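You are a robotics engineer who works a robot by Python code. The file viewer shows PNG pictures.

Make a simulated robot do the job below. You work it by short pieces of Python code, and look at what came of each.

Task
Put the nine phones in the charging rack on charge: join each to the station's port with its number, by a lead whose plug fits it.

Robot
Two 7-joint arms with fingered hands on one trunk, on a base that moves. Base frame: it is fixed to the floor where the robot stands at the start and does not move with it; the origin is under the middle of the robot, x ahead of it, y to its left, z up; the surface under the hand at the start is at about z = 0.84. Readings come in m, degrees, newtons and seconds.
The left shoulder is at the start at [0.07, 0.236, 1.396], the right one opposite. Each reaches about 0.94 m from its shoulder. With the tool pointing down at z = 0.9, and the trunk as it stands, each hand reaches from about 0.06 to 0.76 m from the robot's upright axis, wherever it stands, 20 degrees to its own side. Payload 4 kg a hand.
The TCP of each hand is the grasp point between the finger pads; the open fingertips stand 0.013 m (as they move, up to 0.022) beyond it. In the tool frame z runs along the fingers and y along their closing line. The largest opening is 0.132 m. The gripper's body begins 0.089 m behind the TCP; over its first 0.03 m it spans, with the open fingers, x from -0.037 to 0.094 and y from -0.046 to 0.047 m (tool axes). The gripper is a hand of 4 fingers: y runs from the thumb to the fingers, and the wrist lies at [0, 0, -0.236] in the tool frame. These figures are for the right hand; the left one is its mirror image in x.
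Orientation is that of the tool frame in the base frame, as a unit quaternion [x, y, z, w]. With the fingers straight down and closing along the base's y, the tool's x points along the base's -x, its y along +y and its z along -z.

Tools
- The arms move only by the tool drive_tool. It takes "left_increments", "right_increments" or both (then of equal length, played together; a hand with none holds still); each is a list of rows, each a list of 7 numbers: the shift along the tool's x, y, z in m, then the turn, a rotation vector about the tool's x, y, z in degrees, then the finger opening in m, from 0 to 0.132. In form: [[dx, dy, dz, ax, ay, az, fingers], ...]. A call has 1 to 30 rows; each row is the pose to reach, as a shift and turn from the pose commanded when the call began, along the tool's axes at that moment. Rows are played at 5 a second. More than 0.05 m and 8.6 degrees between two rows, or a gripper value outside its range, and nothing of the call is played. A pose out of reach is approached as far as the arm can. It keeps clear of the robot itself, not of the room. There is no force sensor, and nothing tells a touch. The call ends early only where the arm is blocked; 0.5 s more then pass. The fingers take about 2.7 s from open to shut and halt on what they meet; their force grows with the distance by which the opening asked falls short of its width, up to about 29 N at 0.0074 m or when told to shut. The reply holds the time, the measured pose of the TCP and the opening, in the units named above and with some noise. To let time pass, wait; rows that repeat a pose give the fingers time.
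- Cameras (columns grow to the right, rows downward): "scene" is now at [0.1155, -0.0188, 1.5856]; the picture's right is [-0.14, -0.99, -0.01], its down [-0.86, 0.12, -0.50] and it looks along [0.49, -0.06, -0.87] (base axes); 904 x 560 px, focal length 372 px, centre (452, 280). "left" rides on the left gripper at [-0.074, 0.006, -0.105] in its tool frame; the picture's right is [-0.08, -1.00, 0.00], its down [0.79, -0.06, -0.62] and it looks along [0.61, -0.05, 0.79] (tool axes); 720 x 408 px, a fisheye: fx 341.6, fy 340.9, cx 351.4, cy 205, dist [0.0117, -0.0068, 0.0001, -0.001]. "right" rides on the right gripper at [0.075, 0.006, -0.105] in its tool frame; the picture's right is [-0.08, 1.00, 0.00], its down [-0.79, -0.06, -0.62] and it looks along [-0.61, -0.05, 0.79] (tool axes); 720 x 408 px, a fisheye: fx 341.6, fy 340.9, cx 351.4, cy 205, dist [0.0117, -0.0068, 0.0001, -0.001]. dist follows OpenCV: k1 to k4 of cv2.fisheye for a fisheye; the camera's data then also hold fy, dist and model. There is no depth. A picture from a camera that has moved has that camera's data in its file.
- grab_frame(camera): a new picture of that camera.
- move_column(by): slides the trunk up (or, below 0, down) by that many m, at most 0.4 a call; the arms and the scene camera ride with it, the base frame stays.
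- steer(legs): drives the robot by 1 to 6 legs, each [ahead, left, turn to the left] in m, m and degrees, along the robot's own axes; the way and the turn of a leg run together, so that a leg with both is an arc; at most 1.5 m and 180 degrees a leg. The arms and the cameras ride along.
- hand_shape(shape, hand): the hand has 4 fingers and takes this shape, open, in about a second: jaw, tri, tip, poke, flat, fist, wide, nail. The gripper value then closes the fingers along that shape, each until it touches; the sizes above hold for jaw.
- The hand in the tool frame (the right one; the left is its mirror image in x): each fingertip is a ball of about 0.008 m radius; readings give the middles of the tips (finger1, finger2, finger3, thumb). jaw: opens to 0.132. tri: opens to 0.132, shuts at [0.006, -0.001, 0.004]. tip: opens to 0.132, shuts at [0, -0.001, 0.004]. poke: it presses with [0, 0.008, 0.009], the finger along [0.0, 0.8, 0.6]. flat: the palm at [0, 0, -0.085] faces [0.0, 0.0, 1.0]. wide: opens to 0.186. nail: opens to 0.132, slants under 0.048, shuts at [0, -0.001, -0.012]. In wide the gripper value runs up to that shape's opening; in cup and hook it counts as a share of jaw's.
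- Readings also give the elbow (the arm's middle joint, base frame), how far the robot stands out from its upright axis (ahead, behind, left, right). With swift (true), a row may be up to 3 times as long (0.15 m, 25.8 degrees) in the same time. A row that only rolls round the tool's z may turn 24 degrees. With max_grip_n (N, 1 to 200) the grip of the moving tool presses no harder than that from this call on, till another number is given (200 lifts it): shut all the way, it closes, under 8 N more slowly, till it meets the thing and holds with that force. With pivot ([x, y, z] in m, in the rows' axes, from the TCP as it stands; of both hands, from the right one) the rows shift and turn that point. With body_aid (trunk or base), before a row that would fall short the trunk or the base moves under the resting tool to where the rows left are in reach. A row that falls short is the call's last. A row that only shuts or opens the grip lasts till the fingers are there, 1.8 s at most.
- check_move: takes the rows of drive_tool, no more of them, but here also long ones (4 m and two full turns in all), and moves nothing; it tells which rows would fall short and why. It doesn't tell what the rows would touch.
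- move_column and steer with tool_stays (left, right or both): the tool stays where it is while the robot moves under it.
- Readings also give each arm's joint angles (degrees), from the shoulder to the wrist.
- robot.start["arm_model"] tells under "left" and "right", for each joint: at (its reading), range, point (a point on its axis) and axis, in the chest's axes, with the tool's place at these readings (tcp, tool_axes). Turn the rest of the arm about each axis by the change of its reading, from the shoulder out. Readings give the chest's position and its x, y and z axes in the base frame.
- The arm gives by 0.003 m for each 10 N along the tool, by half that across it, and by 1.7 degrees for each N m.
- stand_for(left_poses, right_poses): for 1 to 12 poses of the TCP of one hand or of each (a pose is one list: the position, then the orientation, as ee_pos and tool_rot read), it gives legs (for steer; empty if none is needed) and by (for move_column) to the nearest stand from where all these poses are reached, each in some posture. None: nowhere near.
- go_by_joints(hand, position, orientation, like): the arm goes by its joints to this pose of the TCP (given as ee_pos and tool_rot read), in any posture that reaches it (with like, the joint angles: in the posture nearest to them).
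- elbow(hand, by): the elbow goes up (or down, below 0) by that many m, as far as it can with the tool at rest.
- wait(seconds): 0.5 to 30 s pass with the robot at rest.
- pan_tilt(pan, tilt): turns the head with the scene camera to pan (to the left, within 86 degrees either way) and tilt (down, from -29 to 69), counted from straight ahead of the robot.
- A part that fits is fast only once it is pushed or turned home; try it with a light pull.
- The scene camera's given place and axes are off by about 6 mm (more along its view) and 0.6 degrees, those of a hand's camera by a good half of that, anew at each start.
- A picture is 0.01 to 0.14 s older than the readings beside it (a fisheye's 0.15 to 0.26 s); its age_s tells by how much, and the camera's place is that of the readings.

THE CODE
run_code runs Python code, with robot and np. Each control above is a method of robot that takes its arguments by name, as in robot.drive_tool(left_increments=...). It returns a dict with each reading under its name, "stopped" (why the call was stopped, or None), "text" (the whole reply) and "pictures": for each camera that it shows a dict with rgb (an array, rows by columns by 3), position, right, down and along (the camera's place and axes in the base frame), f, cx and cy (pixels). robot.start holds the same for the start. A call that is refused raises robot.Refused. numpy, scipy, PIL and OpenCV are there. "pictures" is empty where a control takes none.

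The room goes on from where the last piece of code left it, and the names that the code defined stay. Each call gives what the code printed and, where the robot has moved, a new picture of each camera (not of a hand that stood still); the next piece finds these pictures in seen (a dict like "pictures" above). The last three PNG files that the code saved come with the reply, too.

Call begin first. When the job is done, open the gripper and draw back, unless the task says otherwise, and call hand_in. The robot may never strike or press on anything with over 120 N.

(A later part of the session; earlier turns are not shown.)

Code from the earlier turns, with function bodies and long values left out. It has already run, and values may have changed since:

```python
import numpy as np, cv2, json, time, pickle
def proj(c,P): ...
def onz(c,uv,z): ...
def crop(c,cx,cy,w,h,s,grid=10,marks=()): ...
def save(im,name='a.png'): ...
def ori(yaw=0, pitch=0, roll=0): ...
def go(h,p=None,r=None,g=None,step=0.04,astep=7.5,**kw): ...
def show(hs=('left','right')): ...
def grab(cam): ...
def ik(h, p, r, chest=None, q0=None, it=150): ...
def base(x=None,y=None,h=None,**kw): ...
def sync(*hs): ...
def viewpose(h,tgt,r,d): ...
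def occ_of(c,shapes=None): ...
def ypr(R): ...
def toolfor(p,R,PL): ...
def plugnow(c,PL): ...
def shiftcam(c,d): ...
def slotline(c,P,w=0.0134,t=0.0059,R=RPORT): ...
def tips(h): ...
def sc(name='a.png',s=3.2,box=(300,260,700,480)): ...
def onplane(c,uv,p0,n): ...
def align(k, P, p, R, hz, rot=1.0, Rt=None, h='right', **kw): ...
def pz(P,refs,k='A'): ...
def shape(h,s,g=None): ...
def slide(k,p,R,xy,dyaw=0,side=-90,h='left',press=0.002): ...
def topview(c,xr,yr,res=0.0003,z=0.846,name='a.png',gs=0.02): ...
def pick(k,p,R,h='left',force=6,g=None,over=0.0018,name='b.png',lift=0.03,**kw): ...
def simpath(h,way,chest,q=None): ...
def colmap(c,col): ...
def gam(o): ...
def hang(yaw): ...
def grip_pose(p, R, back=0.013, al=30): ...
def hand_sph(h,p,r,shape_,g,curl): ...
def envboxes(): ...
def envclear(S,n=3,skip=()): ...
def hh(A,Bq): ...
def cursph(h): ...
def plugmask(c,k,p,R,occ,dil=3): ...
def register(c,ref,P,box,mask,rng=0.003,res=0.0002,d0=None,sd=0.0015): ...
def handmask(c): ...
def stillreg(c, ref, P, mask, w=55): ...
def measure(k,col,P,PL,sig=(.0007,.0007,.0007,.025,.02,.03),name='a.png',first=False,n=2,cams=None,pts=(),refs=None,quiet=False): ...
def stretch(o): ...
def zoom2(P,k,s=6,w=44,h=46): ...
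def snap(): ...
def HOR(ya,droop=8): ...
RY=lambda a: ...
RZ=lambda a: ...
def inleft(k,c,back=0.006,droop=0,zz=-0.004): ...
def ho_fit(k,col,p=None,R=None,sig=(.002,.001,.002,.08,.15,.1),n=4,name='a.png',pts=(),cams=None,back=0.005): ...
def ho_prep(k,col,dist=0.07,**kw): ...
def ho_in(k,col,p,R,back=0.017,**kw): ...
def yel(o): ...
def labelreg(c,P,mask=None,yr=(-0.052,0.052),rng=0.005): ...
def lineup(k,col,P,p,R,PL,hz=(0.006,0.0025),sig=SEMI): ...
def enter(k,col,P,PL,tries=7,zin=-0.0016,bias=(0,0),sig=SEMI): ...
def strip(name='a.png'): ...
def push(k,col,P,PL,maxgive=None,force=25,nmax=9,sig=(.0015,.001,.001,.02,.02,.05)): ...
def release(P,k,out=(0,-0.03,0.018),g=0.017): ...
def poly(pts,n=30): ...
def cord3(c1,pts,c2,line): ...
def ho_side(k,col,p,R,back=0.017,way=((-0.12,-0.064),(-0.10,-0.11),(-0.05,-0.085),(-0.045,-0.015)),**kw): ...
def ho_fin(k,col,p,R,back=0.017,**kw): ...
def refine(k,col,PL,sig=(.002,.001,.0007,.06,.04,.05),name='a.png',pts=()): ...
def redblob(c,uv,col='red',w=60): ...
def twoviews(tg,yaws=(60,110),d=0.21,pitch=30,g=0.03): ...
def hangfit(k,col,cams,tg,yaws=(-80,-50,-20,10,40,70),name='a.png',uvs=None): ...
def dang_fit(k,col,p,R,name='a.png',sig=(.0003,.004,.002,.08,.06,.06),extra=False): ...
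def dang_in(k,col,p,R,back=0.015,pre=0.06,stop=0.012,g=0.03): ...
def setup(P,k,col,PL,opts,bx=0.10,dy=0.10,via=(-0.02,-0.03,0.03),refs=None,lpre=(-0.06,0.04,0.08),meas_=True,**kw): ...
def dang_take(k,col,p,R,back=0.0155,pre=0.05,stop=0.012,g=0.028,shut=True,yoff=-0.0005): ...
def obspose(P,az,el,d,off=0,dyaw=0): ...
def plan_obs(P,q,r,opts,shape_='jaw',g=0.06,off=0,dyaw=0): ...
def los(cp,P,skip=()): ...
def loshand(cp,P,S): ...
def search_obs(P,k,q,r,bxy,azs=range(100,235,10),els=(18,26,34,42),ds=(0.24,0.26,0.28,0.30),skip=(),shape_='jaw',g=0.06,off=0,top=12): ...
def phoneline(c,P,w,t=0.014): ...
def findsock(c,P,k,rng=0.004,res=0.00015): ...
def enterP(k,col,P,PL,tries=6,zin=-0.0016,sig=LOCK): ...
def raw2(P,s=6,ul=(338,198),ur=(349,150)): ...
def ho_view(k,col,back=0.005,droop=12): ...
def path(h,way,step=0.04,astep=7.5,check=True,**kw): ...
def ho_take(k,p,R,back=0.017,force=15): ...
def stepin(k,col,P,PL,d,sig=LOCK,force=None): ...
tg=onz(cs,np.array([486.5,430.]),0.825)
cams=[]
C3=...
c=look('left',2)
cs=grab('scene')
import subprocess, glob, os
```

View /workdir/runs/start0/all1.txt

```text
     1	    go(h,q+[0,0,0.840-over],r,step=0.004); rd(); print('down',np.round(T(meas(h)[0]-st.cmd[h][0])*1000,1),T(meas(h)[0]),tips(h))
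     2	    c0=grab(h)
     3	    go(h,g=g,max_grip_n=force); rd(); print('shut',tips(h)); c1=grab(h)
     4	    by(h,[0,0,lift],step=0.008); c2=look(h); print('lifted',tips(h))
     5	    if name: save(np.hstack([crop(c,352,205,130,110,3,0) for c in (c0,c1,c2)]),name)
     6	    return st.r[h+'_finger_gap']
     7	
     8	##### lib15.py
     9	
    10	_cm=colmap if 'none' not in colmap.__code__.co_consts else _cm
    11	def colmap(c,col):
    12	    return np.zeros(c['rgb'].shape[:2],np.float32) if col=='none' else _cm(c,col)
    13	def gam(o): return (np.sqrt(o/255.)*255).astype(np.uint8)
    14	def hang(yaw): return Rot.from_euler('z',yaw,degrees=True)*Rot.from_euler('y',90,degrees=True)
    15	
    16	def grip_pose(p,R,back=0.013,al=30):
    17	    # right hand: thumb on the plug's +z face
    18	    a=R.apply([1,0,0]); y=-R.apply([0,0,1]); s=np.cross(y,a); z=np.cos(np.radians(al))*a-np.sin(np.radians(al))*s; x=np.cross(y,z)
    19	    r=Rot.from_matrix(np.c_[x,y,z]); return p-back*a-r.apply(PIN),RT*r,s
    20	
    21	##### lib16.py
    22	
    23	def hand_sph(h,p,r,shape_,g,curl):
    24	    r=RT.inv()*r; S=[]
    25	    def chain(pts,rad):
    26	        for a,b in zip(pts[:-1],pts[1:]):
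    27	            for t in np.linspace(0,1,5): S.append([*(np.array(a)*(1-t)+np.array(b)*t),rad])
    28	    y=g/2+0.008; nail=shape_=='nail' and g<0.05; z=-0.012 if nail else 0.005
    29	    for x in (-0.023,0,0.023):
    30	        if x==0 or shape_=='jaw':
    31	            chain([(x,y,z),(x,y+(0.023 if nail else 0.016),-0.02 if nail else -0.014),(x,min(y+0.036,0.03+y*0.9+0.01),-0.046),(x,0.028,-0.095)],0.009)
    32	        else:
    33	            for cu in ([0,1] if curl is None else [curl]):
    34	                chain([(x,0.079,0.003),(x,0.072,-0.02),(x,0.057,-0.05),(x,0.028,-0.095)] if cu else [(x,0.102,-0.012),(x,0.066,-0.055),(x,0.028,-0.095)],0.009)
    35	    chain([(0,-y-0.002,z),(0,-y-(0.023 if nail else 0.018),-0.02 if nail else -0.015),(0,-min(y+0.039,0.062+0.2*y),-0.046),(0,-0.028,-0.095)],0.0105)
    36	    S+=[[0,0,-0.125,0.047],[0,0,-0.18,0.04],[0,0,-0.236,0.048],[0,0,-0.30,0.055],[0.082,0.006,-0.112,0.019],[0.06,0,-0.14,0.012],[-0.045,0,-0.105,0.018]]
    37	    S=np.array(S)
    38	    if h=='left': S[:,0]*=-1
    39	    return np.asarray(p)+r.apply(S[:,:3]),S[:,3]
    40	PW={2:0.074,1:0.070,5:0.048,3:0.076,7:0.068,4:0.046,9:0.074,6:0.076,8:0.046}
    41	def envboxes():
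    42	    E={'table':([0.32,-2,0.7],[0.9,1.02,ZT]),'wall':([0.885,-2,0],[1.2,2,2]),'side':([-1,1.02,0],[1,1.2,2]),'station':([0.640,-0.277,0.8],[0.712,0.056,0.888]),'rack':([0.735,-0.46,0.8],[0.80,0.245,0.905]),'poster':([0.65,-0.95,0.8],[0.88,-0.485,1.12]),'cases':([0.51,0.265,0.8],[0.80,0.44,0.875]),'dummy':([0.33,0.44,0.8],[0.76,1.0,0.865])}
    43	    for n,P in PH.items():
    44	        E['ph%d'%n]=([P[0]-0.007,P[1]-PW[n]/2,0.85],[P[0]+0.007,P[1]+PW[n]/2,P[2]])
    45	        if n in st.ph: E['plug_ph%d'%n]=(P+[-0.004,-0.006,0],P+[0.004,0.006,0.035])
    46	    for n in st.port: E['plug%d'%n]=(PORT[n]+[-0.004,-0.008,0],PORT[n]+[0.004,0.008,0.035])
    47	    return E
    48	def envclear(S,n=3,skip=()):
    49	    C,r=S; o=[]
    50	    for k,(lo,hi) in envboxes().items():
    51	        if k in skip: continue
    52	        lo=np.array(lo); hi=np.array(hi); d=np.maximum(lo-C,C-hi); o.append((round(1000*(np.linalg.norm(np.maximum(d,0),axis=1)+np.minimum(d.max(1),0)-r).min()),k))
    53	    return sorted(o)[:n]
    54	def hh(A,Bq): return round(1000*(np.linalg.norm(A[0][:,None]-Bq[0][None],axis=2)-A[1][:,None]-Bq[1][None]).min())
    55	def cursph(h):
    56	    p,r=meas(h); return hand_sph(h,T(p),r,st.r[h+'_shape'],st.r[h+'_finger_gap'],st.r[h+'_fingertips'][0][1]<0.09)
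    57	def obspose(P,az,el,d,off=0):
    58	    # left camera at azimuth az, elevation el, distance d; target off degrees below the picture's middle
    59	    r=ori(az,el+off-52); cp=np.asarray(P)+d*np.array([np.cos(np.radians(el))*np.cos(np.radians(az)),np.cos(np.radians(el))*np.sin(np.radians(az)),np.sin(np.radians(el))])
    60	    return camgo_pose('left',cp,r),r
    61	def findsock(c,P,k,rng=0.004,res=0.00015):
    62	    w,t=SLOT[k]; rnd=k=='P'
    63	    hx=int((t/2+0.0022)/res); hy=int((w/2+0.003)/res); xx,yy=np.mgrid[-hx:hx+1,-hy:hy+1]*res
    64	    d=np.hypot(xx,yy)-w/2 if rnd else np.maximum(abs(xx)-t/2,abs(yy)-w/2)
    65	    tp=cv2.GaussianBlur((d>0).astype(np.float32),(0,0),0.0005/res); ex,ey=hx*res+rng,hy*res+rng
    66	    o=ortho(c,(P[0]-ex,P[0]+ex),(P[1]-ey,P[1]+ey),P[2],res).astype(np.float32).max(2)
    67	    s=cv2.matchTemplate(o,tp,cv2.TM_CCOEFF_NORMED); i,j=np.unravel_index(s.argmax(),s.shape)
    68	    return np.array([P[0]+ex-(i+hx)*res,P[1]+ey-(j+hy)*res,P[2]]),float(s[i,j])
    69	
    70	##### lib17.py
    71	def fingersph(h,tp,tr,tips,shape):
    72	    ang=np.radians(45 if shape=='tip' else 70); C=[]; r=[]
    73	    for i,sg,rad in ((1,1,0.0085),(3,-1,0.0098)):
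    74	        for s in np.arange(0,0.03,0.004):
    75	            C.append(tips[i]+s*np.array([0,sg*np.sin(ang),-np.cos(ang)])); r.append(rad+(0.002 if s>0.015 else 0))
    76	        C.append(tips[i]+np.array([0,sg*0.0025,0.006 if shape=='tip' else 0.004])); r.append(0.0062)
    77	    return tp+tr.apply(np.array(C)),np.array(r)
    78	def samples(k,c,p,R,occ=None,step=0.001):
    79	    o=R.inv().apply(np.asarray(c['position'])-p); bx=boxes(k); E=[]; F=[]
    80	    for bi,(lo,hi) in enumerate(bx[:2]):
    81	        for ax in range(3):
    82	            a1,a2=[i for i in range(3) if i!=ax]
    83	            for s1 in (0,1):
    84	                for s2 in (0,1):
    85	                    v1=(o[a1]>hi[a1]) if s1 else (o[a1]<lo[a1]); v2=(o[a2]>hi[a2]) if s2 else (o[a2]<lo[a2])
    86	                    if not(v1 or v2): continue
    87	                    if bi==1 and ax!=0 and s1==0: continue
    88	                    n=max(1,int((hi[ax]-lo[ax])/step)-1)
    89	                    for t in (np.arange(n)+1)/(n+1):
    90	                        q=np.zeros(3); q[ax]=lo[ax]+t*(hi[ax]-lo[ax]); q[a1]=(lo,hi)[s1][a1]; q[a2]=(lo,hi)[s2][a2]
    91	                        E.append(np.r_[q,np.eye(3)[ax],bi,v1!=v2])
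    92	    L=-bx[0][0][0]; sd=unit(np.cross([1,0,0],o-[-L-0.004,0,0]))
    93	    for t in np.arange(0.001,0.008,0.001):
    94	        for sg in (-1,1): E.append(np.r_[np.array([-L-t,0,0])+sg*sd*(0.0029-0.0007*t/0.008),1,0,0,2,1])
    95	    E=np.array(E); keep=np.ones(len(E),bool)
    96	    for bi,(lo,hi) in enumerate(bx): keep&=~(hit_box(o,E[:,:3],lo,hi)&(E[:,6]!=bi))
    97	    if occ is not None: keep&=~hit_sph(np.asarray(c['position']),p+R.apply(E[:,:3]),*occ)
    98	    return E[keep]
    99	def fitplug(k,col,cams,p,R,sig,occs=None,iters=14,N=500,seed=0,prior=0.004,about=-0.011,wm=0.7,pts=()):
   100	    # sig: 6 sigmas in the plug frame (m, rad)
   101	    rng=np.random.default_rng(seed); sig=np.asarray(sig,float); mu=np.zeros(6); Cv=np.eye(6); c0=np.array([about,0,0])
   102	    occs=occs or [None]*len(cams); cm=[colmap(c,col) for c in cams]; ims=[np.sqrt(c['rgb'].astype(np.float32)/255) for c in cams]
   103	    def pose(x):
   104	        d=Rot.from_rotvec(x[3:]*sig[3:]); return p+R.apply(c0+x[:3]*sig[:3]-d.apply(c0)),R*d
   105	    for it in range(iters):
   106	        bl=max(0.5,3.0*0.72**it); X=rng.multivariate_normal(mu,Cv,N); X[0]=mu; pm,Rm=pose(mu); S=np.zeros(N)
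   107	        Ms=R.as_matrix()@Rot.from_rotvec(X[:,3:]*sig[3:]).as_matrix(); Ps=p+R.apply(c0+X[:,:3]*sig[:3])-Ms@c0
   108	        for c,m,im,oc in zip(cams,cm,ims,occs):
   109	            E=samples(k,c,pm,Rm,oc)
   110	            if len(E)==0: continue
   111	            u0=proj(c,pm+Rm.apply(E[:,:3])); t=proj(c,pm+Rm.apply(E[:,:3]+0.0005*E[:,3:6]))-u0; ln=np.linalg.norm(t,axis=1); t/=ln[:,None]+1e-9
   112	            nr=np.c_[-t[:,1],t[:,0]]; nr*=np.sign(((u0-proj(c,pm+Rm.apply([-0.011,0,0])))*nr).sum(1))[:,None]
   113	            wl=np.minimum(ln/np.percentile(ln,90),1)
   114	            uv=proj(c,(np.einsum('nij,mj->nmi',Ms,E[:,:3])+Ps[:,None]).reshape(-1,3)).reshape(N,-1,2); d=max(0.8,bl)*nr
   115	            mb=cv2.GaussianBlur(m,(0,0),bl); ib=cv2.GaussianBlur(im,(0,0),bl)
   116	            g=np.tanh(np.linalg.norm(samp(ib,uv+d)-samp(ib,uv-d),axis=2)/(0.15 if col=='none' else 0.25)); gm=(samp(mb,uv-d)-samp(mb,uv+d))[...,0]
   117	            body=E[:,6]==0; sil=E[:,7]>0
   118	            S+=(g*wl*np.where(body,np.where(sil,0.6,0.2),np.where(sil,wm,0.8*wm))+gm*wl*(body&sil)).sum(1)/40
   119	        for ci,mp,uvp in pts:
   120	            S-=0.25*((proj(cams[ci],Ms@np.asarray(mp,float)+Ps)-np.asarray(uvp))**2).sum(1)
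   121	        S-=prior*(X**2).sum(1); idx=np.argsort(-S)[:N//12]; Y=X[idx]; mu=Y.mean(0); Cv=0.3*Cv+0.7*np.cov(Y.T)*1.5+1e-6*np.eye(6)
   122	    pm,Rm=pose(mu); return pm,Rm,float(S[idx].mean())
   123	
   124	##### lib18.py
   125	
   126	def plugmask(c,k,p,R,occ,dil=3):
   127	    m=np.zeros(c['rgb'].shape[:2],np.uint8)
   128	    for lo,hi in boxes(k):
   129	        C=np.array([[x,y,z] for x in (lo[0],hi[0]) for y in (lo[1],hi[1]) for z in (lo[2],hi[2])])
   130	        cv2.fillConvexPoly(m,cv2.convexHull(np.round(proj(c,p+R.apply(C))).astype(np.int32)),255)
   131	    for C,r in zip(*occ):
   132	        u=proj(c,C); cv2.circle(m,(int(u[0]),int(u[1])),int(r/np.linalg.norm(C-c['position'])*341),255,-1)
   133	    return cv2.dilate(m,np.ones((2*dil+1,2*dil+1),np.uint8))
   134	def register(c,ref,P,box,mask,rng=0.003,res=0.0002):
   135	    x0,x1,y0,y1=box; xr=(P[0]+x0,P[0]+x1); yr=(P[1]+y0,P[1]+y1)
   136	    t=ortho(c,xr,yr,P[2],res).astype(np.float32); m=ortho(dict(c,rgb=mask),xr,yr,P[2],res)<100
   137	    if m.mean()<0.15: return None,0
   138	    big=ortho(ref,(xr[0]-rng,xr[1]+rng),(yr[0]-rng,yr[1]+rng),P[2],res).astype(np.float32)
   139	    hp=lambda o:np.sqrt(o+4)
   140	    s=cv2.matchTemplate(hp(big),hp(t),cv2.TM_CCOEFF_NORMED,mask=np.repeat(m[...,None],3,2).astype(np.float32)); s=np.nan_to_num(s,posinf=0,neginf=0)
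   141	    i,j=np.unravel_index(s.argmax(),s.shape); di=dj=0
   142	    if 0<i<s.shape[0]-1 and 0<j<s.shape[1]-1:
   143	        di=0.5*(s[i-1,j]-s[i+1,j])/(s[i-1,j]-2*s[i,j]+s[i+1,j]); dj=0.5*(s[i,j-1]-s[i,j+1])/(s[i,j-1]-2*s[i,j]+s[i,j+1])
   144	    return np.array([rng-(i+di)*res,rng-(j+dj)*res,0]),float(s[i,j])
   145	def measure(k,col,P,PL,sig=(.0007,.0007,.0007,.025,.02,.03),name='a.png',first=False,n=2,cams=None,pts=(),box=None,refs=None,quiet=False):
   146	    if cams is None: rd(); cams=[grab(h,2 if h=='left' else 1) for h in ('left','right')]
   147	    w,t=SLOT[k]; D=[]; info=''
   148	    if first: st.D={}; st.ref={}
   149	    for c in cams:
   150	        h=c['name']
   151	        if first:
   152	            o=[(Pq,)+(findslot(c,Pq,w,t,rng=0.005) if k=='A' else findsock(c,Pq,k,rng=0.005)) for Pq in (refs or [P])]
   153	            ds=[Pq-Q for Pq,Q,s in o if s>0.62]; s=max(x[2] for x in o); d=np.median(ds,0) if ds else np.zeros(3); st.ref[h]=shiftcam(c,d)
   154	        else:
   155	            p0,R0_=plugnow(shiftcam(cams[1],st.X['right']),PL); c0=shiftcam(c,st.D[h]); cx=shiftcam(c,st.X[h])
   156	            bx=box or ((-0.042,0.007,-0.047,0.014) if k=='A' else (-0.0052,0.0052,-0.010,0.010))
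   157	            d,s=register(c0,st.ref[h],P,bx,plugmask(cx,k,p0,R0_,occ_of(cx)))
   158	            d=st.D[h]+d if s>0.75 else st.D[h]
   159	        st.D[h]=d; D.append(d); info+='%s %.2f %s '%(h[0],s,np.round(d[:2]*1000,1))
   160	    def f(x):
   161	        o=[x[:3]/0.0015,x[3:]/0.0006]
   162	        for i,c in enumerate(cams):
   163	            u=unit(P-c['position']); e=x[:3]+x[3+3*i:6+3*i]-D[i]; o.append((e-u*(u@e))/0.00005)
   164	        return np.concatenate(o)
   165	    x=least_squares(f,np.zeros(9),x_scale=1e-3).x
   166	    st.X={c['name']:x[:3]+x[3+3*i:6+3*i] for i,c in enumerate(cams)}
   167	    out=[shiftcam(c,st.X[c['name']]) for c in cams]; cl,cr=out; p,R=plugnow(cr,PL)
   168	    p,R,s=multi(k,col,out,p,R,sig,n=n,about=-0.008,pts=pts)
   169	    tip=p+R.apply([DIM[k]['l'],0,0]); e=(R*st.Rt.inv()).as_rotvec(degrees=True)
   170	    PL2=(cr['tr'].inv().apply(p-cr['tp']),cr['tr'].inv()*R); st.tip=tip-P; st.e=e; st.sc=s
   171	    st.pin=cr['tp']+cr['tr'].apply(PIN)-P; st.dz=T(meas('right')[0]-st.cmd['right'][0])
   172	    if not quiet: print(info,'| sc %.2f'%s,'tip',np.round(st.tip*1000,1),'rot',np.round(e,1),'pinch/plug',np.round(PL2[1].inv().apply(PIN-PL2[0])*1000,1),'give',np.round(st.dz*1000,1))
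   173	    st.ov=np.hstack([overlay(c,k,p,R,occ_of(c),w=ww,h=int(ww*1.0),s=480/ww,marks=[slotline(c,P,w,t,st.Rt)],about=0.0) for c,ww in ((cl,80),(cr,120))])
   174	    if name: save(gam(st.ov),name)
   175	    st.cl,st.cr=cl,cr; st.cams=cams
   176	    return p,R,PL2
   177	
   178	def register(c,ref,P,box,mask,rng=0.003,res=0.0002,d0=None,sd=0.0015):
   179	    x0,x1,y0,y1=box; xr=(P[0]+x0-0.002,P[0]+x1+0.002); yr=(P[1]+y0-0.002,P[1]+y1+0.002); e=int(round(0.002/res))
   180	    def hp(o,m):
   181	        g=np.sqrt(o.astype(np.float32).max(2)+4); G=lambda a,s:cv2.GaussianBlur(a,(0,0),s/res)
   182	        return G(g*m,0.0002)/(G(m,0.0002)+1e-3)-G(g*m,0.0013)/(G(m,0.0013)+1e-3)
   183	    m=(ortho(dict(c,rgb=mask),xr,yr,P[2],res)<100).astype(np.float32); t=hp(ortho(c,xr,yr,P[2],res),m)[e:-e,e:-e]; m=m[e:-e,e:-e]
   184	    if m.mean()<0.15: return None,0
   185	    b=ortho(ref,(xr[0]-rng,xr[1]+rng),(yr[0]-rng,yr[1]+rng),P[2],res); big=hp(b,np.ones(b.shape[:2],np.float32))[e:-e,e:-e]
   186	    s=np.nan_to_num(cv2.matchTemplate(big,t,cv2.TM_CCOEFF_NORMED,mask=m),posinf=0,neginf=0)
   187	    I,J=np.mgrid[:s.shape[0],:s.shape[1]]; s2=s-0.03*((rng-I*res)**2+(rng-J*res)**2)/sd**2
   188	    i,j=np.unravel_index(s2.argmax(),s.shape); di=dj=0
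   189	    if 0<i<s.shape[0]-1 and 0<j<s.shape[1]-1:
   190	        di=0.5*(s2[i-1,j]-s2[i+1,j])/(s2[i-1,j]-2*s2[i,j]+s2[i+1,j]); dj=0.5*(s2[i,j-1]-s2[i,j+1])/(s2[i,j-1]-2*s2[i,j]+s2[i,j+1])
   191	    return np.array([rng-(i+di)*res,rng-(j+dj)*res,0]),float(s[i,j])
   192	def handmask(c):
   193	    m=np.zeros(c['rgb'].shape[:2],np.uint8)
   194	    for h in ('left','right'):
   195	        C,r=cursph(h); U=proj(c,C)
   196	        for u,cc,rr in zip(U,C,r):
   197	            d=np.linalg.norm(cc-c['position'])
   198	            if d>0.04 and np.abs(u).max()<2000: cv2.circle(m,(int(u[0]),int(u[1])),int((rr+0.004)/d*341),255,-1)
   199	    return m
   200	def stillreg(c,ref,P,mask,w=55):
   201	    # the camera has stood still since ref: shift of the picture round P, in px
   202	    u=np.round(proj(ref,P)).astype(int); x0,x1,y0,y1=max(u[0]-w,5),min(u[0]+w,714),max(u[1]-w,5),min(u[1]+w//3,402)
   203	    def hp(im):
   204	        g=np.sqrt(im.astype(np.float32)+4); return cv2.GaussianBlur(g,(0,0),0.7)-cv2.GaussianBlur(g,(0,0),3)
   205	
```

View /workdir/runs/start0/all2.txt

```text
     1	    m=(cv2.dilate(mask,np.ones((7,7),np.uint8))[y0:y1,x0:x1]==0).astype(np.float32)
     2	    s=np.nan_to_num(cv2.matchTemplate(hp(ref['rgb'])[y0-4:y1+4,x0-4:x1+4],hp(c['rgb'])[y0:y1,x0:x1],cv2.TM_CCOEFF_NORMED,mask=np.dstack([m]*3)),posinf=0,neginf=0)
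     3	    i,j=np.unravel_index(s[1:-1,1:-1].argmax(),(7,7)); i+=1; j+=1
     4	    di=0.5*(s[i-1,j]-s[i+1,j])/(s[i-1,j]-2*s[i,j]+s[i+1,j]); dj=0.5*(s[i,j-1]-s[i,j+1])/(s[i,j-1]-2*s[i,j]+s[i,j+1])
     5	    return np.array([4-j-dj,4-i-di]),float(s[i,j])
     6	def measure(k,col,P,PL,sig=(.0007,.0007,.0007,.025,.02,.03),name='a.png',first=False,n=2,cams=None,pts=(),refs=None,quiet=False):
     7	    if cams is None: rd(); cams=[grab(h,2) for h in ('left','right')]
     8	    w,t=SLOT[k]; D=[]; info=''; st.ok=True
     9	    if first: st.D={}; st.ref={}
    10	    for c in cams:
    11	        h=c['name']
    12	        if first:
    13	            o=[(Pq,)+(findslot(c,Pq,w,t,rng=0.005) if k=='A' else findsock(c,Pq,k,rng=0.005)) for Pq in (refs or [P])]
    14	            ds=[Pq-Q for Pq,Q,s in o if s>0.62]; s=max(x[2] for x in o); d=np.median(ds,0) if ds else np.zeros(3); st.ref[h]=shiftcam(c,d); st.D[h]=d
    15	        else:
    16	            p0,R0_=plugnow(shiftcam(cams[1],st.X['right']),PL); cx=shiftcam(c,st.X[h]); pm=plugmask(cx,k,p0,R0_,occ_of(cx),1 if h=='right' else 4)
    17	            if h=='left':
    18	                du,s=stillreg(c,st.ref[h],P,np.maximum(pm,handmask(c))); d=P-onz(c,proj(st.ref[h],P)+(du if s>0.5 else 0),P[2]); info+='du %s '%np.round(du,1)
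    19	            else:
    20	                bx=(-0.042,0.007,-0.047,0.004) if k=='A' else (-0.0045,0.0045,-w/2-0.003,0.002)
    21	                d,s=register(shiftcam(c,st.D[h]),st.ref[h],P,bx,pm); d=st.D[h]+d if s>0.58 else st.D[h]; st.ok=s>0.58
    22	        D.append(d); info+='%s %.2f %s '%(h[0],s,np.round(d[:2]*1000,1))
    23	    def f(x):
    24	        o=[x[:3]/0.0015,x[3:]/0.0006]
    25	        for i,c in enumerate(cams):
    26	            u=unit(P-c['position']); e=x[:3]+x[3+3*i:6+3*i]-D[i]; o.append((e-u*(u@e))/(0.00005 if st.ok or i==0 else 0.001))
    27	        return np.concatenate(o)
    28	    x=least_squares(f,np.zeros(9),x_scale=1e-3).x
    29	    st.X={c['name']:x[:3]+x[3+3*i:6+3*i] for i,c in enumerate(cams)}
    30	    out=[shiftcam(c,st.X[c['name']]) for c in cams]; cl,cr=out; p,R=plugnow(cr,PL)
    31	    p,R,s=multi(k,col,out,p,R,sig,n=n,about=-0.008,pts=pts)
    32	    tip=p+R.apply([DIM[k]['l'],0,0]); e=(R*st.Rt.inv()).as_rotvec(degrees=True)
    33	    PL2=(cr['tr'].inv().apply(p-cr['tp']),cr['tr'].inv()*R); st.tip=tip-P; st.e=e; st.sc=s
    34	    st.pin=cr['tp']+cr['tr'].apply(PIN)-P; st.dz=T(meas('right')[0]-st.cmd['right'][0])
    35	    if not quiet: print(info,'| sc %.2f'%s,'tip',np.round(st.tip*1000,1),'rot',np.round(e,1),'pinch/plug',np.round(PL2[1].inv().apply(PIN-PL2[0])*1000,1),'give',np.round(st.dz*1000,1))
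    36	    st.ov=np.hstack([overlay(c,k,p,R,occ_of(c),w=ww,h=int(ww*1.0),s=480/ww,marks=[slotline(c,P,w,t,st.Rt)],about=0.0) for c,ww in ((cl,80),(cr,120))])
    37	    if name: save(gam(st.ov),name)
    38	    st.cl,st.cr=cl,cr; st.cams=cams
    39	    return p,R,PL2
    40	def stretch(o):
    41	    o=o.astype(np.float32); lo,hi=np.percentile(o,1),np.percentile(o,99.5); return (np.clip((o-lo)/(hi-lo),0,1)**0.75*255).astype(np.uint8)
    42	def zoom2(P,k,s=6,w=44,h=46):
    43	    o=[]
    44	    for c in (st.cl,st.cr):
    45	        u=proj(c,P); im=stretch(crop(c,u[0],u[1]+8,w,h,s,0)); x0=int(round(u[0]-w/2)); y0=int(round(u[1]+8-h/2))
    46	        for q in slotline(c,P,*SLOT[k],st.Rt)[:4]: cv2.circle(im,(int((q[0]-x0+0.5)*s),int((q[1]-y0+0.5)*s)),2,(0,255,0),-1)
    47	        o.append(im)
    48	    return np.vstack(o)
    49	LOCK=(.001,.001,.001,1e-6,1e-6,1e-6); SEMI=(.001,.001,.001,.01,.02,.04)
    50	
    51	##### lib19.py
    52	
    53	def HOR(ya,droop=8): return RZ(ya)*RY(-90-droop)*ori(90,30)
    54	RY=lambda a: RT*Rot.from_euler('y',a,degrees=True)*RT.inv()
    55	RZ=lambda a: Rot.from_euler('z',a,degrees=True)
    56	def inleft(k,c,back=0.006,droop=0,zz=-0.004):
    57	    Rl=Rot.from_matrix(np.array([[-1,0,0],[0,1,0],[0,0,-1.]]).T)*Rot.from_euler('y',-droop,degrees=True)
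    58	    yc=(c['tips']['left'][1][1]+c['tips']['left'][3][1])/2+0.001
    59	    return c['tp']+c['tr'].apply(np.array([0,yc,zz])+Rl.apply([back,0,0])),c['tr']*Rl
    60	def ho_fit(k,col,p=None,R=None,sig=(.002,.001,.002,.08,.15,.1),n=4,name='a.png',pts=(),cams=None,back=0.005):
    61	    if cams is None: rd(); cams=[grab('left',2),grab('right',2)]
    62	    cl,cr=cams
    63	    if p is None: p,R=inleft(k,cl,back,10)
    64	    p,R,s=multi(k,col,cams,p,R,sig,n=n,about=-0.006,pts=pts); st.cl,st.cr=cl,cr; st.cams=cams
    65	    print('plug',p,ypr(R),'sc %.2f'%s,'in left',np.round(cl['tr'].inv().apply(p-cl['tp'])*1000,1),'right pinch in plug',np.round(R.inv().apply(cr['tp']+cr['tr'].apply(PIN)-p)*1000,1))
    66	    if name: save(np.hstack([stretch(overlay(c,k,p,R,occ_of(c),w=120,h=120,s=4)) for c in cams]),name)
    67	    return p,R
    68	def ho_prep(k,col,dist=0.07,**kw):
    69	    cl=look('left'); p,R=inleft(k,cl,0.005,8); pR,rR=recv_pose(p,R); zR=T(rR.apply([0,0,1])); sync('right')
    70	    way=[(pR-0.17*zR+[0,0,0.01],rR)]
    71	    if not reach('right',way): print(chk('right',way)); return
    72	    go('right',*way[0],0.036,step=0.03); sync('right'); go('right',pR-dist*zR,rR,step=0.02)
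    73	    return ho_fit(k,col,**kw)
    74	def ho_in(k,col,p,R,back=0.017,**kw):
    75	    adopt(st.cr); pR,rR=recv_pose(p,R,back=back); zR=T(rR.apply([0,0,1]))
    76	    path('right',[(pR-0.04*zR,rR,0.03),(pR,rR,None)],step=0.012)
    77	    return ho_fit(k,col,p,R,sig=(.001,.001,.001,.03,.05,.04),n=2,**kw)
    78	def ho_take(k,p,R,back=0.017,force=15):
    79	    cr=st.cr; e=np.array([-back,0,0])-R.inv().apply(cr['tp']+cr['tr'].apply(PIN)-p)
    80	    by('right',R.apply(e),g=0.016); go('right',g=0.0,max_grip_n=force); rd(); print(tips('right'))
    81	    if st.r['right_finger_gap']<0.001: print('nothing in the right hand?'); return
    82	    go('left',g=0.034); by('left',0.035*R.apply([1,0,0])+[0,0,0.004],step=0.012); by('left',0.03*R.apply([1,1,0])+[0,0,0.04],step=0.02)
    83	    cr=look('right'); Rn=cr['tr'].inv()*R
    84	    # first guess: as planned, with the usual tilt that the pinch gives
    85	    Rn=Rot.from_rotvec(Rn.apply([0,1,0])*np.radians(-2))*Rn; p0=cr['tp']+cr['tr'].apply(PIN+Rn.apply([back-0.001,0,0]))
    86	    return (cr['tr'].inv().apply(p0-cr['tp']),Rn)
    87	
    88	def plan_obs(P,q,r,opts,shape_='jaw',g=0.06,off=0):
    89	    lo=q-[0,0,0.026]; best=None
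    90	    for az,el,d in opts:
    91	        pl,rl=obspose(P,az,el,d,off); SL=hand_sph('left',pl,rl,shape_,g,1)
    92	        m=min(hh(SL,hand_sph('right',q,r,'tip',0.003,1)),hh(SL,hand_sph('right',lo,r,'tip',0.016,None))); e=envclear(SL,1)
    93	        print((az,el,d),np.round(pl,3),'hands',m,e,'ik',ik('left',pl,rl,it=60)[1:])
    94	        if best is None and m>=15 and e[0][0]>=12: best=(pl,rl)
    95	    return best
    96	
    97	##### lib20.py
    98	
    99	def yel(o):
   100	    o=o.astype(np.float32); return np.clip(((o[...,0]+o[...,1])/2-o[...,2])/((o[...,0]+o[...,1])/2+25)*2.2-0.15,0,1)
   101	LX,LY,LR=(0.635,0.685),(-0.285,0.065),0.00025
   102	def labelreg(c,P,mask=None,yr=(-0.052,0.052),rng=0.005):
   103	    x0,x1=P[0]-0.0445,P[0]-0.013; y0,y1=max(P[1]+yr[0],-0.275),min(P[1]+yr[1],0.055)
   104	    i0=int(round((LX[1]-x1)/LR)); j0=int(round((LY[1]-y1)/LR)); x1=LX[1]-i0*LR; y1=LY[1]-j0*LR
   105	    o=ortho(c,(x0,x1),(y0,y1),P[2],LR); t=yel(o); n=int(rng/LR)
   106	    m=(ortho(dict(c,rgb=255-(mask if mask is not None else np.zeros(c['rgb'].shape[:2],np.uint8))),(x0,x1),(y0,y1),P[2],LR)>200).astype(np.float32)
   107	    big=np.pad(st.lab,n)[i0:i0+t.shape[0]+2*n,j0:j0+t.shape[1]+2*n]
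   108	    s=np.nan_to_num(cv2.matchTemplate(big,t,cv2.TM_CCOEFF_NORMED,mask=m),posinf=0,neginf=0); i,j=np.unravel_index(s[1:-1,1:-1].argmax(),(s.shape[0]-2,s.shape[1]-2)); i+=1; j+=1
   109	    di=0.5*(s[i-1,j]-s[i+1,j])/(s[i-1,j]-2*s[i,j]+s[i+1,j]); dj=0.5*(s[i,j-1]-s[i,j+1])/(s[i,j-1]-2*s[i,j]+s[i,j+1])
   110	    return np.array([(n-i-di)*LR,(n-j-dj)*LR,0]),float(s[i,j])
   111	def measure(k,col,P,PL,sig=(.0007,.0007,.0007,.025,.02,.03),name='a.png',first=False,n=2,cams=None,pts=(),refs=None,quiet=False):
   112	    if cams is None: rd(); cams=[grab(h,2) for h in ('left','right')]
   113	    w,t=SLOT[k]; D=[]; info=''; st.ok=True
   114	    if first: st.D={}; st.ref={}
   115	    for c in cams:
   116	        h=c['name']
   117	        if first:
   118	            o=[(Pq,)+(findslot(c,Pq,w,t,rng=0.005) if k=='A' else findsock(c,Pq,k,rng=0.005)) for Pq in (refs or [P])]
   119	            ds=[Pq-Q for Pq,Q,s in o if s>0.62]; s=max(x[2] for x in o); d=np.median(ds,0) if ds else np.zeros(3)
   120	            if k=='A' and h=='left': d,s=labelreg(c,P,handmask(c))
   121	            st.ref[h]=shiftcam(c,d); st.D[h]=d
   122	        else:
   123	            p0,R0_=plugnow(shiftcam(cams[1],st.X['right']),PL); cx=shiftcam(c,st.X[h]); pm=plugmask(cx,k,p0,R0_,occ_of(cx),1 if h=='right' else 4)
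   124	            if h=='left':
   125	                du,s=stillreg(c,st.ref[h],P,np.maximum(pm,handmask(c))); d=P-onz(c,proj(st.ref[h],P)+(du if s>0.5 else 0),P[2]); info+='du %s '%np.round(du,1)
   126	            else:
   127	                bx=(-0.042,0.007,-0.047,0.004) if k=='A' else (-0.0045,0.0045,-w/2-0.003,0.002)
   128	                d,s=register(shiftcam(c,st.D[h]),st.ref[h],P,bx,pm); d=st.D[h]+d if s>0.58 else st.D[h]; st.ok=s>0.58
   129	        D.append(d); info+='%s %.2f %s '%(h[0],s,np.round(d[:2]*1000,1))
   130	    def f(x):
   131	        o=[x[:3]/0.0015,x[3:]/0.0006]
   132	        for i,c in enumerate(cams):
   133	            u=unit(P-c['position']); e=x[:3]+x[3+3*i:6+3*i]-D[i]; o.append((e-u*(u@e))/(0.00005 if st.ok or i==0 else 0.001))
   134	        return np.concatenate(o)
   135	    x=least_squares(f,np.zeros(9),x_scale=1e-3).x
   136	    st.X={c['name']:x[:3]+x[3+3*i:6+3*i] for i,c in enumerate(cams)}
   137	    out=[shiftcam(c,st.X[c['name']]) for c in cams]; cl,cr=out; p,R=plugnow(cr,PL)
   138	    p,R,s=multi(k,col,out,p,R,sig,n=n,about=-0.008,pts=pts)
   139	    tip=p+R.apply([DIM[k]['l'],0,0]); e=(R*st.Rt.inv()).as_rotvec(degrees=True)
   140	    PL2=(cr['tr'].inv().apply(p-cr['tp']),cr['tr'].inv()*R); st.tip=tip-P; st.e=e; st.sc=s
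   141	    st.pin=cr['tp']+cr['tr'].apply(PIN)-P; st.dz=T(meas('right')[0]-st.cmd['right'][0])
   142	    if not quiet: print(info,'| sc %.2f'%s,'tip',np.round(st.tip*1000,1),'rot',np.round(e,1),'pinch/plug',np.round(PL2[1].inv().apply(PIN-PL2[0])*1000,1),'give',np.round(st.dz*1000,1))
   143	    st.ov=np.hstack([overlay(c,k,p,R,occ_of(c),w=ww,h=int(ww*1.0),s=480/ww,marks=[slotline(c,P,w,t,st.Rt)],about=0.0) for c,ww in ((cl,80),(cr,120))])
   144	    if name: save(gam(st.ov),name)
   145	    st.cl,st.cr=cl,cr; st.cams=cams
   146	    return p,R,PL2
   147	
   148	##### lib21.py
   149	
   150	def lineup(k,col,P,p,R,PL,hz=(0.006,0.0025),sig=SEMI):
   151	    st.ims=[]
   152	    for i,z in enumerate(hz):
   153	        e=np.abs((R*st.Rt.inv()).as_rotvec(degrees=True)).max()
   154	        align(k,P,p,R,z,rot=1.0 if i==0 else (0.7 if e>2 else 0),Rt=st.Rt)
   155	        p,R,PL2=measure(k,col,P,PL,sig=sig,name=None,n=2); st.ims.append(zoom2(P,k,5))
   156	        PL=(0.5*(PL[0]+PL2[0]),Rot.concatenate([PL[1],PL2[1]]).mean())
   157	    st.g0=st.dz.copy()
   158	    return p,R,PL
   159	def enter(k,col,P,PL,tries=7,zin=-0.0016,bias=(0,0),sig=SEMI):
   160	    load=0
   161	    for i in range(tries):
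   162	        x,y,z=st.tip-[bias[0],bias[1],0]; lean=st.e[0]
   163	        if z<zin and load>0: return True,PL
   164	        if load==0:
   165	            d=[-0.8*x,-0.8*y,-(max(z,0)+0.002)]; load=0.002; what='down'
   166	        elif abs(x)>0.0005 and abs(y)<0.001:
   167	            d=[-np.clip(x*1.1,-0.001,0.001),-0.5*y,0]; what='slide'
   168	        elif abs(y)>=0.001 or load>=0.005:
   169	            by('right',[0,0,load+0.002]); load=0
   170	            p,R,PL2=measure(k,col,P,PL,sig=sig,name=None,n=2); st.ims.append(zoom2(P,k,5))
   171	            if abs(st.e[0])>2.5:
   172	                PL=PL2; align(k,P,p,R,0.0025,rot=0.8,Rt=st.Rt); measure(k,col,P,PL,sig=LOCK,name=None,n=1)
   173	            print('  lifted'); continue
   174	        else:
   175	            d=[-0.5*x,-0.5*y,-0.0016]; load+=0.0016; what='press'
   176	        by('right',d); print('  ',what,np.round(np.array(d)*1000,1),end=' ')
   177	        p,R,PL2=measure(k,col,P,PL,sig=sig,name=None,n=1); st.ims.append(zoom2(P,k,5))
   178	    return st.tip[2]<zin and load>0,PL
   179	def strip(name='a.png'): save(np.hstack(st.ims[-8:]),name)
   180	
   181	def push(k,col,P,PL,maxgive=None,force=25,nmax=9,sig=(.0015,.001,.001,.02,.02,.05)):
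   182	    maxgive=maxgive or (0.0095 if k=='A' else 0.007); st.ims=[]; l=DIM[k]['l']; tot=0; zs=[]
   183	    for i in range(nmax):
   184	        dy=np.clip(np.radians(st.e[0])*0.018*0.6,-0.0012,0.0012) if st.tip[2]>-l+0.002 else 0
   185	        by('right',[0,dy,-0.002],max_grip_n=force); tot+=0.002
   186	        p,R,PL2=measure(k,col,P,PL,sig=sig,name=None,n=1); st.ims.append(zoom2(P,k,5)); zs.append(st.tip[2]); gv=st.dz[2]-st.g0[2]
   187	        if st.sc>0.9: PL=(0.5*(PL[0]+PL2[0]),PL2[1])
   188	        if abs(st.e[0])>12: print('leans too much'); break
   189	        if gv>maxgive: break
   190	    return PL
   191	def release(P,k,out=(0,-0.03,0.018),g=0.017):
   192	    gv=T(meas('right')[0]-st.cmd['right'][0])[2]-st.g0[2]
   193	    by('right',[0,0,max(gv-0.0005,0)],step=0.003); go('right',g=g); by('right',out,step=0.008)
   194	    rd(); cs=[grab(h,2) for h in ('left','right')]
   195	    o=[stretch(overlay(shiftcam(c,st.X[c['name']]),k,P,st.Rt,None,w=80,h=90,s=5,about=-0.010,grid=0)) for c in cs]
   196	    o+=[stretch(crop(c,*proj(shiftcam(c,st.X[c['name']]),P+[0,0,0.008]),50,90,5,0)) for c in cs]
   197	    save(np.hstack(o),'b.png')
   198	
   199	
   200	
```

View /workdir/runs/start0/lib22.py

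```text
     1	
     2	def poly(pts,n=30):
     3	    pts=np.asarray(pts,float); return np.vstack([np.linspace(a,b,n,endpoint=False) for a,b in zip(pts[:-1],pts[1:])]+[pts[-1:]])
     4	def cord3(c1,pts,c2,line):
     5	    U=poly(line); D2=ray(c2,U); o1=np.asarray(c1['position']); o2=np.asarray(c2['position']); out=[]
     6	    for uv in pts:
     7	        d=ray(c1,np.asarray(uv,float)); n=unit(np.cross(d,o2-o1)); j=np.abs(D2@n).argmin(); Pq,e=tri([(c1,uv),(c2,U[j])]); out.append(Pq)
     8	    return np.array(out)
     9	
    10	def ho_side(k,col,p,R,back=0.017,way=((-0.12,-0.064),(-0.10,-0.11),(-0.05,-0.085),(-0.045,-0.015)),**kw):
    11	    adopt(st.cr); pR,rR=recv_pose(p,R,back=back)
    12	    path('right',[(pR+R.apply([x+back,y,0]),rR,0.03) for x,y in way],step=0.02)
    13	    return ho_fit(k,col,p,R,sig=(.001,.001,.001,.05,.08,.05),n=2,**kw)
    14	
    15	def ho_fin(k,col,p,R,back=0.017,**kw):
    16	    adopt(st.cr); pR,rR=recv_pose(p,R,back=back)
    17	    go('right',pR,rR,0.028,step=0.008)
    18	    return ho_fit(k,col,p,R,sig=(.001,.001,.001,.03,.05,.04),n=2,**kw)
    19	
    20	def refine(k,col,PL,sig=(.002,.001,.0007,.06,.04,.05),name='a.png',pts=()):
    21	    cr=look('right',2); p,R=plugnow(cr,PL); p,R,s=multi(k,col,[cr],p,R,sig,n=3,about=-0.012,pts=pts)
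    22	    PL2=(cr['tr'].inv().apply(p-cr['tp']),cr['tr'].inv()*R); st.cr=cr
    23	    print('sc %.2f'%s,'pinch/plug',np.round(PL2[1].inv().apply(PIN-PL2[0])*1000,1),'turn',np.round((PL[1].inv()*PL2[1]).as_rotvec(degrees=True),1),'axis in tool',np.round(PL2[1].apply([1,0,0]),2))
    24	    if name: save(stretch(overlay(cr,k,p,R,occ_of(cr),w=160,h=130,s=4)),name)
    25	    return PL2
    26	
    27	def redblob(c,uv,col='red',w=60):
    28	    m=(colmap(c,col)>0.5).astype(np.uint8); d=cv2.distanceTransform(m,cv2.DIST_L2,5); x,y=int(uv[0]),int(uv[1])
    29	    x0,y0=max(x-w,0),max(y-w,0); s=cv2.GaussianBlur(d,(0,0),2)[y0:y+w,x0:x+w]; i,j=np.unravel_index(s.argmax(),s.shape); return np.array([x0+j,y0+i],float)
    30	def twoviews(tg,yaws=(60,110),d=0.21,pitch=30,g=0.03):
    31	    cams=[]
    32	    for yw in yaws:
    33	        r=ori(yw,pitch); p=viewpose('right',tg,r,d); sync('right')
    34	        if not reach('right',[(p,r)]): print('not reached',yw,chk('right',[(p,r)])[:300]); continue
    35	        go('right',p,r,g,step=0.03); cams.append(look('right',2))
    36	    save(np.hstack([stretch(crop(c,*proj(c,tg),120,120,4,10)) for c in cams]),'a.png')
    37	    return cams
    38	
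    39	def hangfit(k,col,cams,tg,yaws=(-80,-50,-20,10,40,70),name='a.png',uvs=None):
    40	    cen,e=tri([(c,redblob(c,proj(c,tg),col,30) if uvs is None else uv) for c,uv in zip(cams,uvs or cams)]); print('centre',cen,e)
    41	    res=[multi(k,col if col!='white' else 'none',cams,cen+[0,0,-0.011],hang(y),(.002,.002,.002,.3,.15,.15),n=1) for y in yaws]
    42	    p,R,s=max(res,key=lambda t:t[2]); p,R,s=multi(k,col if col!='white' else 'none',cams,p,R,(.001,.001,.001,.1,.06,.06),n=2)
    43	    n=R.apply([0,0,1]); print('plug',p,'axis',np.round(R.apply([1,0,0]),2),'normal yaw',round(np.degrees(np.arctan2(n[1],n[0])),1),'sc %.2f'%s,[round(x[2],2) for x in res])
    44	    if name: save(np.hstack([stretch(overlay(c,k,p,R,occ_of(c),w=90,h=90,s=5)) for c in cams]),name)
    45	    return p,R
    46	FLIP=Rot.from_euler('x',180,degrees=True)
    47	
    48	def dang_fit(k,col,p,R,name='a.png',sig=(.0003,.004,.002,.08,.06,.06),extra=False):
    49	    rd(); cr=grab('right',2); cams=[cr]
    50	    p,R,s=multi(k,col if col!='white' else 'none',cams,p,R,sig,n=3); st.cr=cr
    51	    st.e=R.inv().apply(cr['tp']+cr['tr'].apply(PIN)-p); print('plug',p,'sc %.2f'%s,'pinch in plug',np.round(st.e*1000,1),'axis in tool',np.round((cr['tr'].inv()*R).apply([1,0,0]),2),'normal',np.round((cr['tr'].inv()*R).apply([0,0,1]),2))
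    52	    if name: save(stretch(overlay(cr,k,p,R,occ_of(cr),w=160,h=120,s=4)),name)
    53	    return p,R
    54	def dang_in(k,col,p,R,back=0.015,pre=0.06,stop=0.012,g=0.03):
    55	    q,r,sd=grip_pose(p,R,back=back); sync('right')
    56	    path('right',[(q+pre*sd+[0,0,0.0],r,g)],step=0.025); adopt(look('right')); go('right',q+stop*sd,r,step=0.01)
    57	    return dang_fit(k,col,p,R)
    58	
    59	def setup(P,k,col,PL,opts,bx=0.10,dy=0.10,via=(-0.02,-0.03,0.03),refs=None,lpre=(-0.06,0.04,0.08),meas_=True,**kw):
    60	    q,r=toolfor(P+[0,0,DIM[k]['l']+0.015],st.Rt,PL)
    61	    print('right clear',envclear(hand_sph('right',q-[0,0,DIM[k]['l']+0.016],r,'tip',0.016,None)))
    62	    pl,rl=plan_obs(P+[0,0,0.012],q,r,opts); sync()
    63	    go('left',pl+np.array(lpre),rl,step=0.03); shape('left','jaw',0.06)
    64	    print(base(bx,P[1]+dy,0,tool_stays='both')); sync()
    65	    w=[(q+np.array(via),r,None),(q,r,None)]
    66	    if not reach('right',w): print(chk('right',w)); return
    67	    path('right',w,step=0.012); go('left',pl,rl,step=0.02); adopt(look('right'))
    68	    if meas_: return measure(k,col,P,PL,sig=(.0015,.002,.001,.12,.04,.08),first=True,refs=refs,n=4,**kw)
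    69	
    70	def dang_take(k,col,p,R,back=0.0155,pre=0.05,stop=0.012,g=0.028,shut=True,yoff=-0.0005):
    71	    q,r,sd=grip_pose(p,R,back=back); sync('right'); ims=[]
    72	    w=[(q+pre*sd,r,g),(q+stop*sd,r,g)]
    73	    if not reach('right',w): print(chk('right',w)); return
    74	    path('right',w[:1],step=0.025); adopt(look('right')); go('right',q+stop*sd,r,step=0.01)
    75	    for i in range(2):
    76	        p,R=dang_fit(k,col,p,R,sig=(.0015,.003,.003,.06,.02,1e-4),name=None); ims.append(stretch(overlay(st.cr,k,p,R,occ_of(st.cr),w=130,h=120,s=3.5)))
    77	        e=np.array([-back,yoff,0])-st.e
    78	        if i==0: by('right',R.apply(e),g=0.02,step=0.005)
    79	    if np.abs(e).max()>0.004 or not shut:
    80	        save(np.hstack(ims),'a.png'); print('not shut'); st.pR=(p,R); return
    81	    if np.abs(e).max()>0.001: by('right',R.apply(e))
    82	    go('right',g=0.0,max_grip_n=15); rd(); print(tips('right'))
    83	    cr=look('right'); Rn=cr['tr'].inv()*R; PL=(PIN+Rn.apply([back-0.001,0,0]),Rn)
    84	    PL=refine(k,col if col!='white' else 'none',PL,sig=(.0015,.001,.001,.08,.05,1e-4),name=None); ims.append(stretch(overlay(st.cr,k,*plugnow(st.cr,PL),occ_of(st.cr),w=130,h=120,s=3.5)))
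    85	    save(np.hstack(ims),'a.png'); return PL
    86	
    87	def obspose(P,az,el,d,off=0,dyaw=0):
    88	    r=ori(az+dyaw,el+off-52); cp=np.asarray(P)+d*np.array([np.cos(np.radians(el))*np.cos(np.radians(az)),np.cos(np.radians(el))*np.sin(np.radians(az)),np.sin(np.radians(el))])
    89	    return camgo_pose('left',cp,r),r
    90	def plan_obs(P,q,r,opts,shape_='jaw',g=0.06,off=0,dyaw=0):
    91	    lo=q-[0,0,0.026]; best=None
    92	    for az,el,d in opts:
    93	        pl,rl=obspose(P,az,el,d,off,dyaw); SL=hand_sph('left',pl,rl,shape_,g,1)
    94	        m=min(hh(SL,hand_sph('right',q,r,'tip',0.003,1)),hh(SL,hand_sph('right',lo,r,'tip',0.016,None))); e=envclear(SL,1)
    95	        print((az,el,d),np.round(pl,3),'hands',m,e,'ik',ik('left',pl,rl,it=60)[1:])
    96	        if best is None and m>=15 and e[0][0]>=12: best=(pl,rl)
    97	    return best
    98	
    99	def los(cp,P,skip=()):
   100	    pts=np.linspace(np.asarray(P)+unit(cp-P)*0.012,cp,40); return envclear((pts,np.zeros(len(pts))),1,skip)
   101	def loshand(cp,P,S):
   102	    pts=np.linspace(np.asarray(P),cp,60); return hh((pts,np.zeros(len(pts))),S)
   103	
   104	st.cords={2:poly([(0.772,0.193,1.05),(0.76,0.19,1.09),(0.70,0.18,1.04),(0.67,0.19,0.96),(0.69,0.15,0.96),(0.68,0.07,0.93),(0.68,0.0,0.94)],6)}
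   105	def search_obs(P,k,q,r,bxy,azs=range(100,235,10),els=(18,26,34,42),ds=(0.24,0.26,0.28,0.30),skip=(),shape_='jaw',g=0.06,off=0,top=12):
   106	    SR=[hand_sph('right',q+[0,0,dz],r,'tip',0.003,1) for dz in (0,-0.013)]; SO=hand_sph('right',q-[0,0,0.015+DIM[k]['l']],r,'tip',0.016,None)
   107	    cr=q+T(r.apply(CAMP['right'])); a0=np.degrees(np.arctan2(*(cr-P)[[1,0]])); C=np.vstack(list(st.cords.values())); C=(C,np.full(len(C),0.002)); out=[]
   108	    for az in azs:
   109	        for el in els:
   110	            for d in ds:
   111	                pl,rl=obspose(P+[0,0,0.012],az,el,d,off); SL=hand_sph('left',pl,rl,shape_,g,1); m=min(hh(SL,S) for S in SR+[SO]); e=envclear(SL,1)[0][0]
   112	                if m<15 or e<12: continue
   113	                cp=pl+T(rl.apply(CAMP['left'])); v=min(loshand(cp,P+[0,0,0.003],S) for S in SR); v2=los(cp,P,skip)[0][0]
   114	                if v>=3 and v2>=2: out.append((az,el,d,m,e,v,v2,hh(SL,C),loshand(cp,P,C),round(abs(np.sin(np.radians(az-a0))),2),ik('left',pl,rl,ch(*bxy,1.4),it=50)[1:]))
   115	                break
   116	    print('az el d hands env los_hand los_env cord los_cord sin ik')
   117	    for o in out: print(o)
   118	
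   119	_findsock=findsock if 'sockuv' not in findsock.__code__.co_names else _findsock
   120	st.sockuv={}
   121	def findsock(c,P,k,rng=0.004,res=0.00015):
   122	    uv=st.sockuv.get(c.get('name'))
   123	    if uv is not None: return onz(c,np.asarray(uv,float),P[2]),0.99
   124	    return _findsock(c,P,k,rng,res)
   125	
   126	def enterP(k,col,P,PL,tries=6,zin=-0.0016,sig=LOCK):
   127	    load=0
   128	    for i in range(tries):
   129	        x,y,z=st.tip
   130	        if z<zin and load>0: return True,PL
   131	        if load==0: d=[-0.8*x,-0.8*y,-(max(z,0)+0.0018)]; load=0.0018; what='down'
   132	        elif np.hypot(x,y)>0.0006 and load<0.004: d=[-x,-y,-0.0003]; load+=0.0003; what='slide'
   133	        elif load>=0.004:
   134	            by('right',[0,0,load+0.002]); load=0; measure(k,col,P,PL,sig=sig,name=None,n=2); st.ims.append(zoom2(P,k,5)); print('  lifted'); continue
   135	        else: d=[-0.5*x,-0.5*y,-0.0014]; load+=0.0014; what='press'
   136	        by('right',d); print('  ',what,np.round(np.array(d)*1000,1),end=' ')
   137	        measure(k,col,P,PL,sig=sig,name=None,n=2); st.ims.append(zoom2(P,k,5))
   138	    return st.tip[2]<zin and load>0,PL
   139	
   140	def ho_view(k,col,back=0.005,droop=12):
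   141	    cl=look('left'); p,R=inleft(k,cl,back,8); pR,rR=recv_pose(p,R); zR=T(rR.apply([0,0,1])); sync('right')
   142	    way=[(pR-0.17*zR+R.apply([0,-0.03,0.01]),rR)]
   143	    if not reach('right',way): print(chk('right',way)); return
   144	    go('right',*way[0],0.036,step=0.03); sync('right'); go('right',pR+R.apply([-0.06,-0.08,0]),rR,step=0.02)
   145	    rd(); cams=[grab('left',2),grab('right',2)]
   146	    p,R=inleft(k,cams[0],back,droop,-0.002)
   147	    return ho_fit(k,col,p,R,cams=cams,sig=(.002,.001,.002,.15,.2,.1),n=5)
   148	
   149	def path(h,way,step=0.04,astep=7.5,check=True,**kw):
   150	    p0=T(st.cmd[h][0])
   151	    if check and any(w[0] is not None and np.linalg.norm(np.asarray(w[0])-p0)>0.025 for w in way):
   152	        ww=[]; p,r=p0,st.cmd[h][1]
   153	        for a,b,g in way: p=p if a is None else np.asarray(a,float); r=r if b is None else b; ww.append((p,r))
   154	        t=chk(h,ww)
   155	        if not t.startswith('every row'): raise RuntimeError(t[:500])
   156	    return play({h:mkrows(h,[(None if p is None else B(p),r,g) for p,r,g in way],step,astep)},**kw)
   157	
   158	def ho_take(k,p,R,back=0.017,force=15):
   159	    cr=st.cr; e=np.array([-back,0,0])-R.inv().apply(cr['tp']+cr['tr'].apply(PIN)-p)
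   160	    by('right',R.apply(e),g=0.016); go('right',g=0.0,max_grip_n=force); rd(); print(tips('right')); t=np.array(st.r['right_fingertips'])
   161	    if t[1,1]-t[3,1]<0.0175: print('nothing in the right hand?'); return
   162	    go('left',g=0.034); by('left',0.035*R.apply([1,0,0])+[0,0,0.004],step=0.012); by('left',0.03*R.apply([1,1,0])+[0,0,0.04],step=0.02)
   163	    cr=look('right'); Rn=cr['tr'].inv()*R
   164	    Rn=Rot.from_rotvec(Rn.apply([0,1,0])*np.radians(-2))*Rn; p0=cr['tp']+cr['tr'].apply(PIN+Rn.apply([back-0.001,0,0]))
   165	    return (cr['tr'].inv().apply(p0-cr['tp']),Rn)
   166	
   167	def stepin(k,col,P,PL,d,sig=LOCK,force=None):
   168	    kw={'max_grip_n':force} if force else {}
   169	    by('right',np.array(d)/1000.,**kw); print('  ',np.round(d,1),end=' ')
   170	    o=measure(k,col,P,PL,sig=sig,name=None,n=1); st.ims.append(zoom2(P,k,5)); return o
   171	
```

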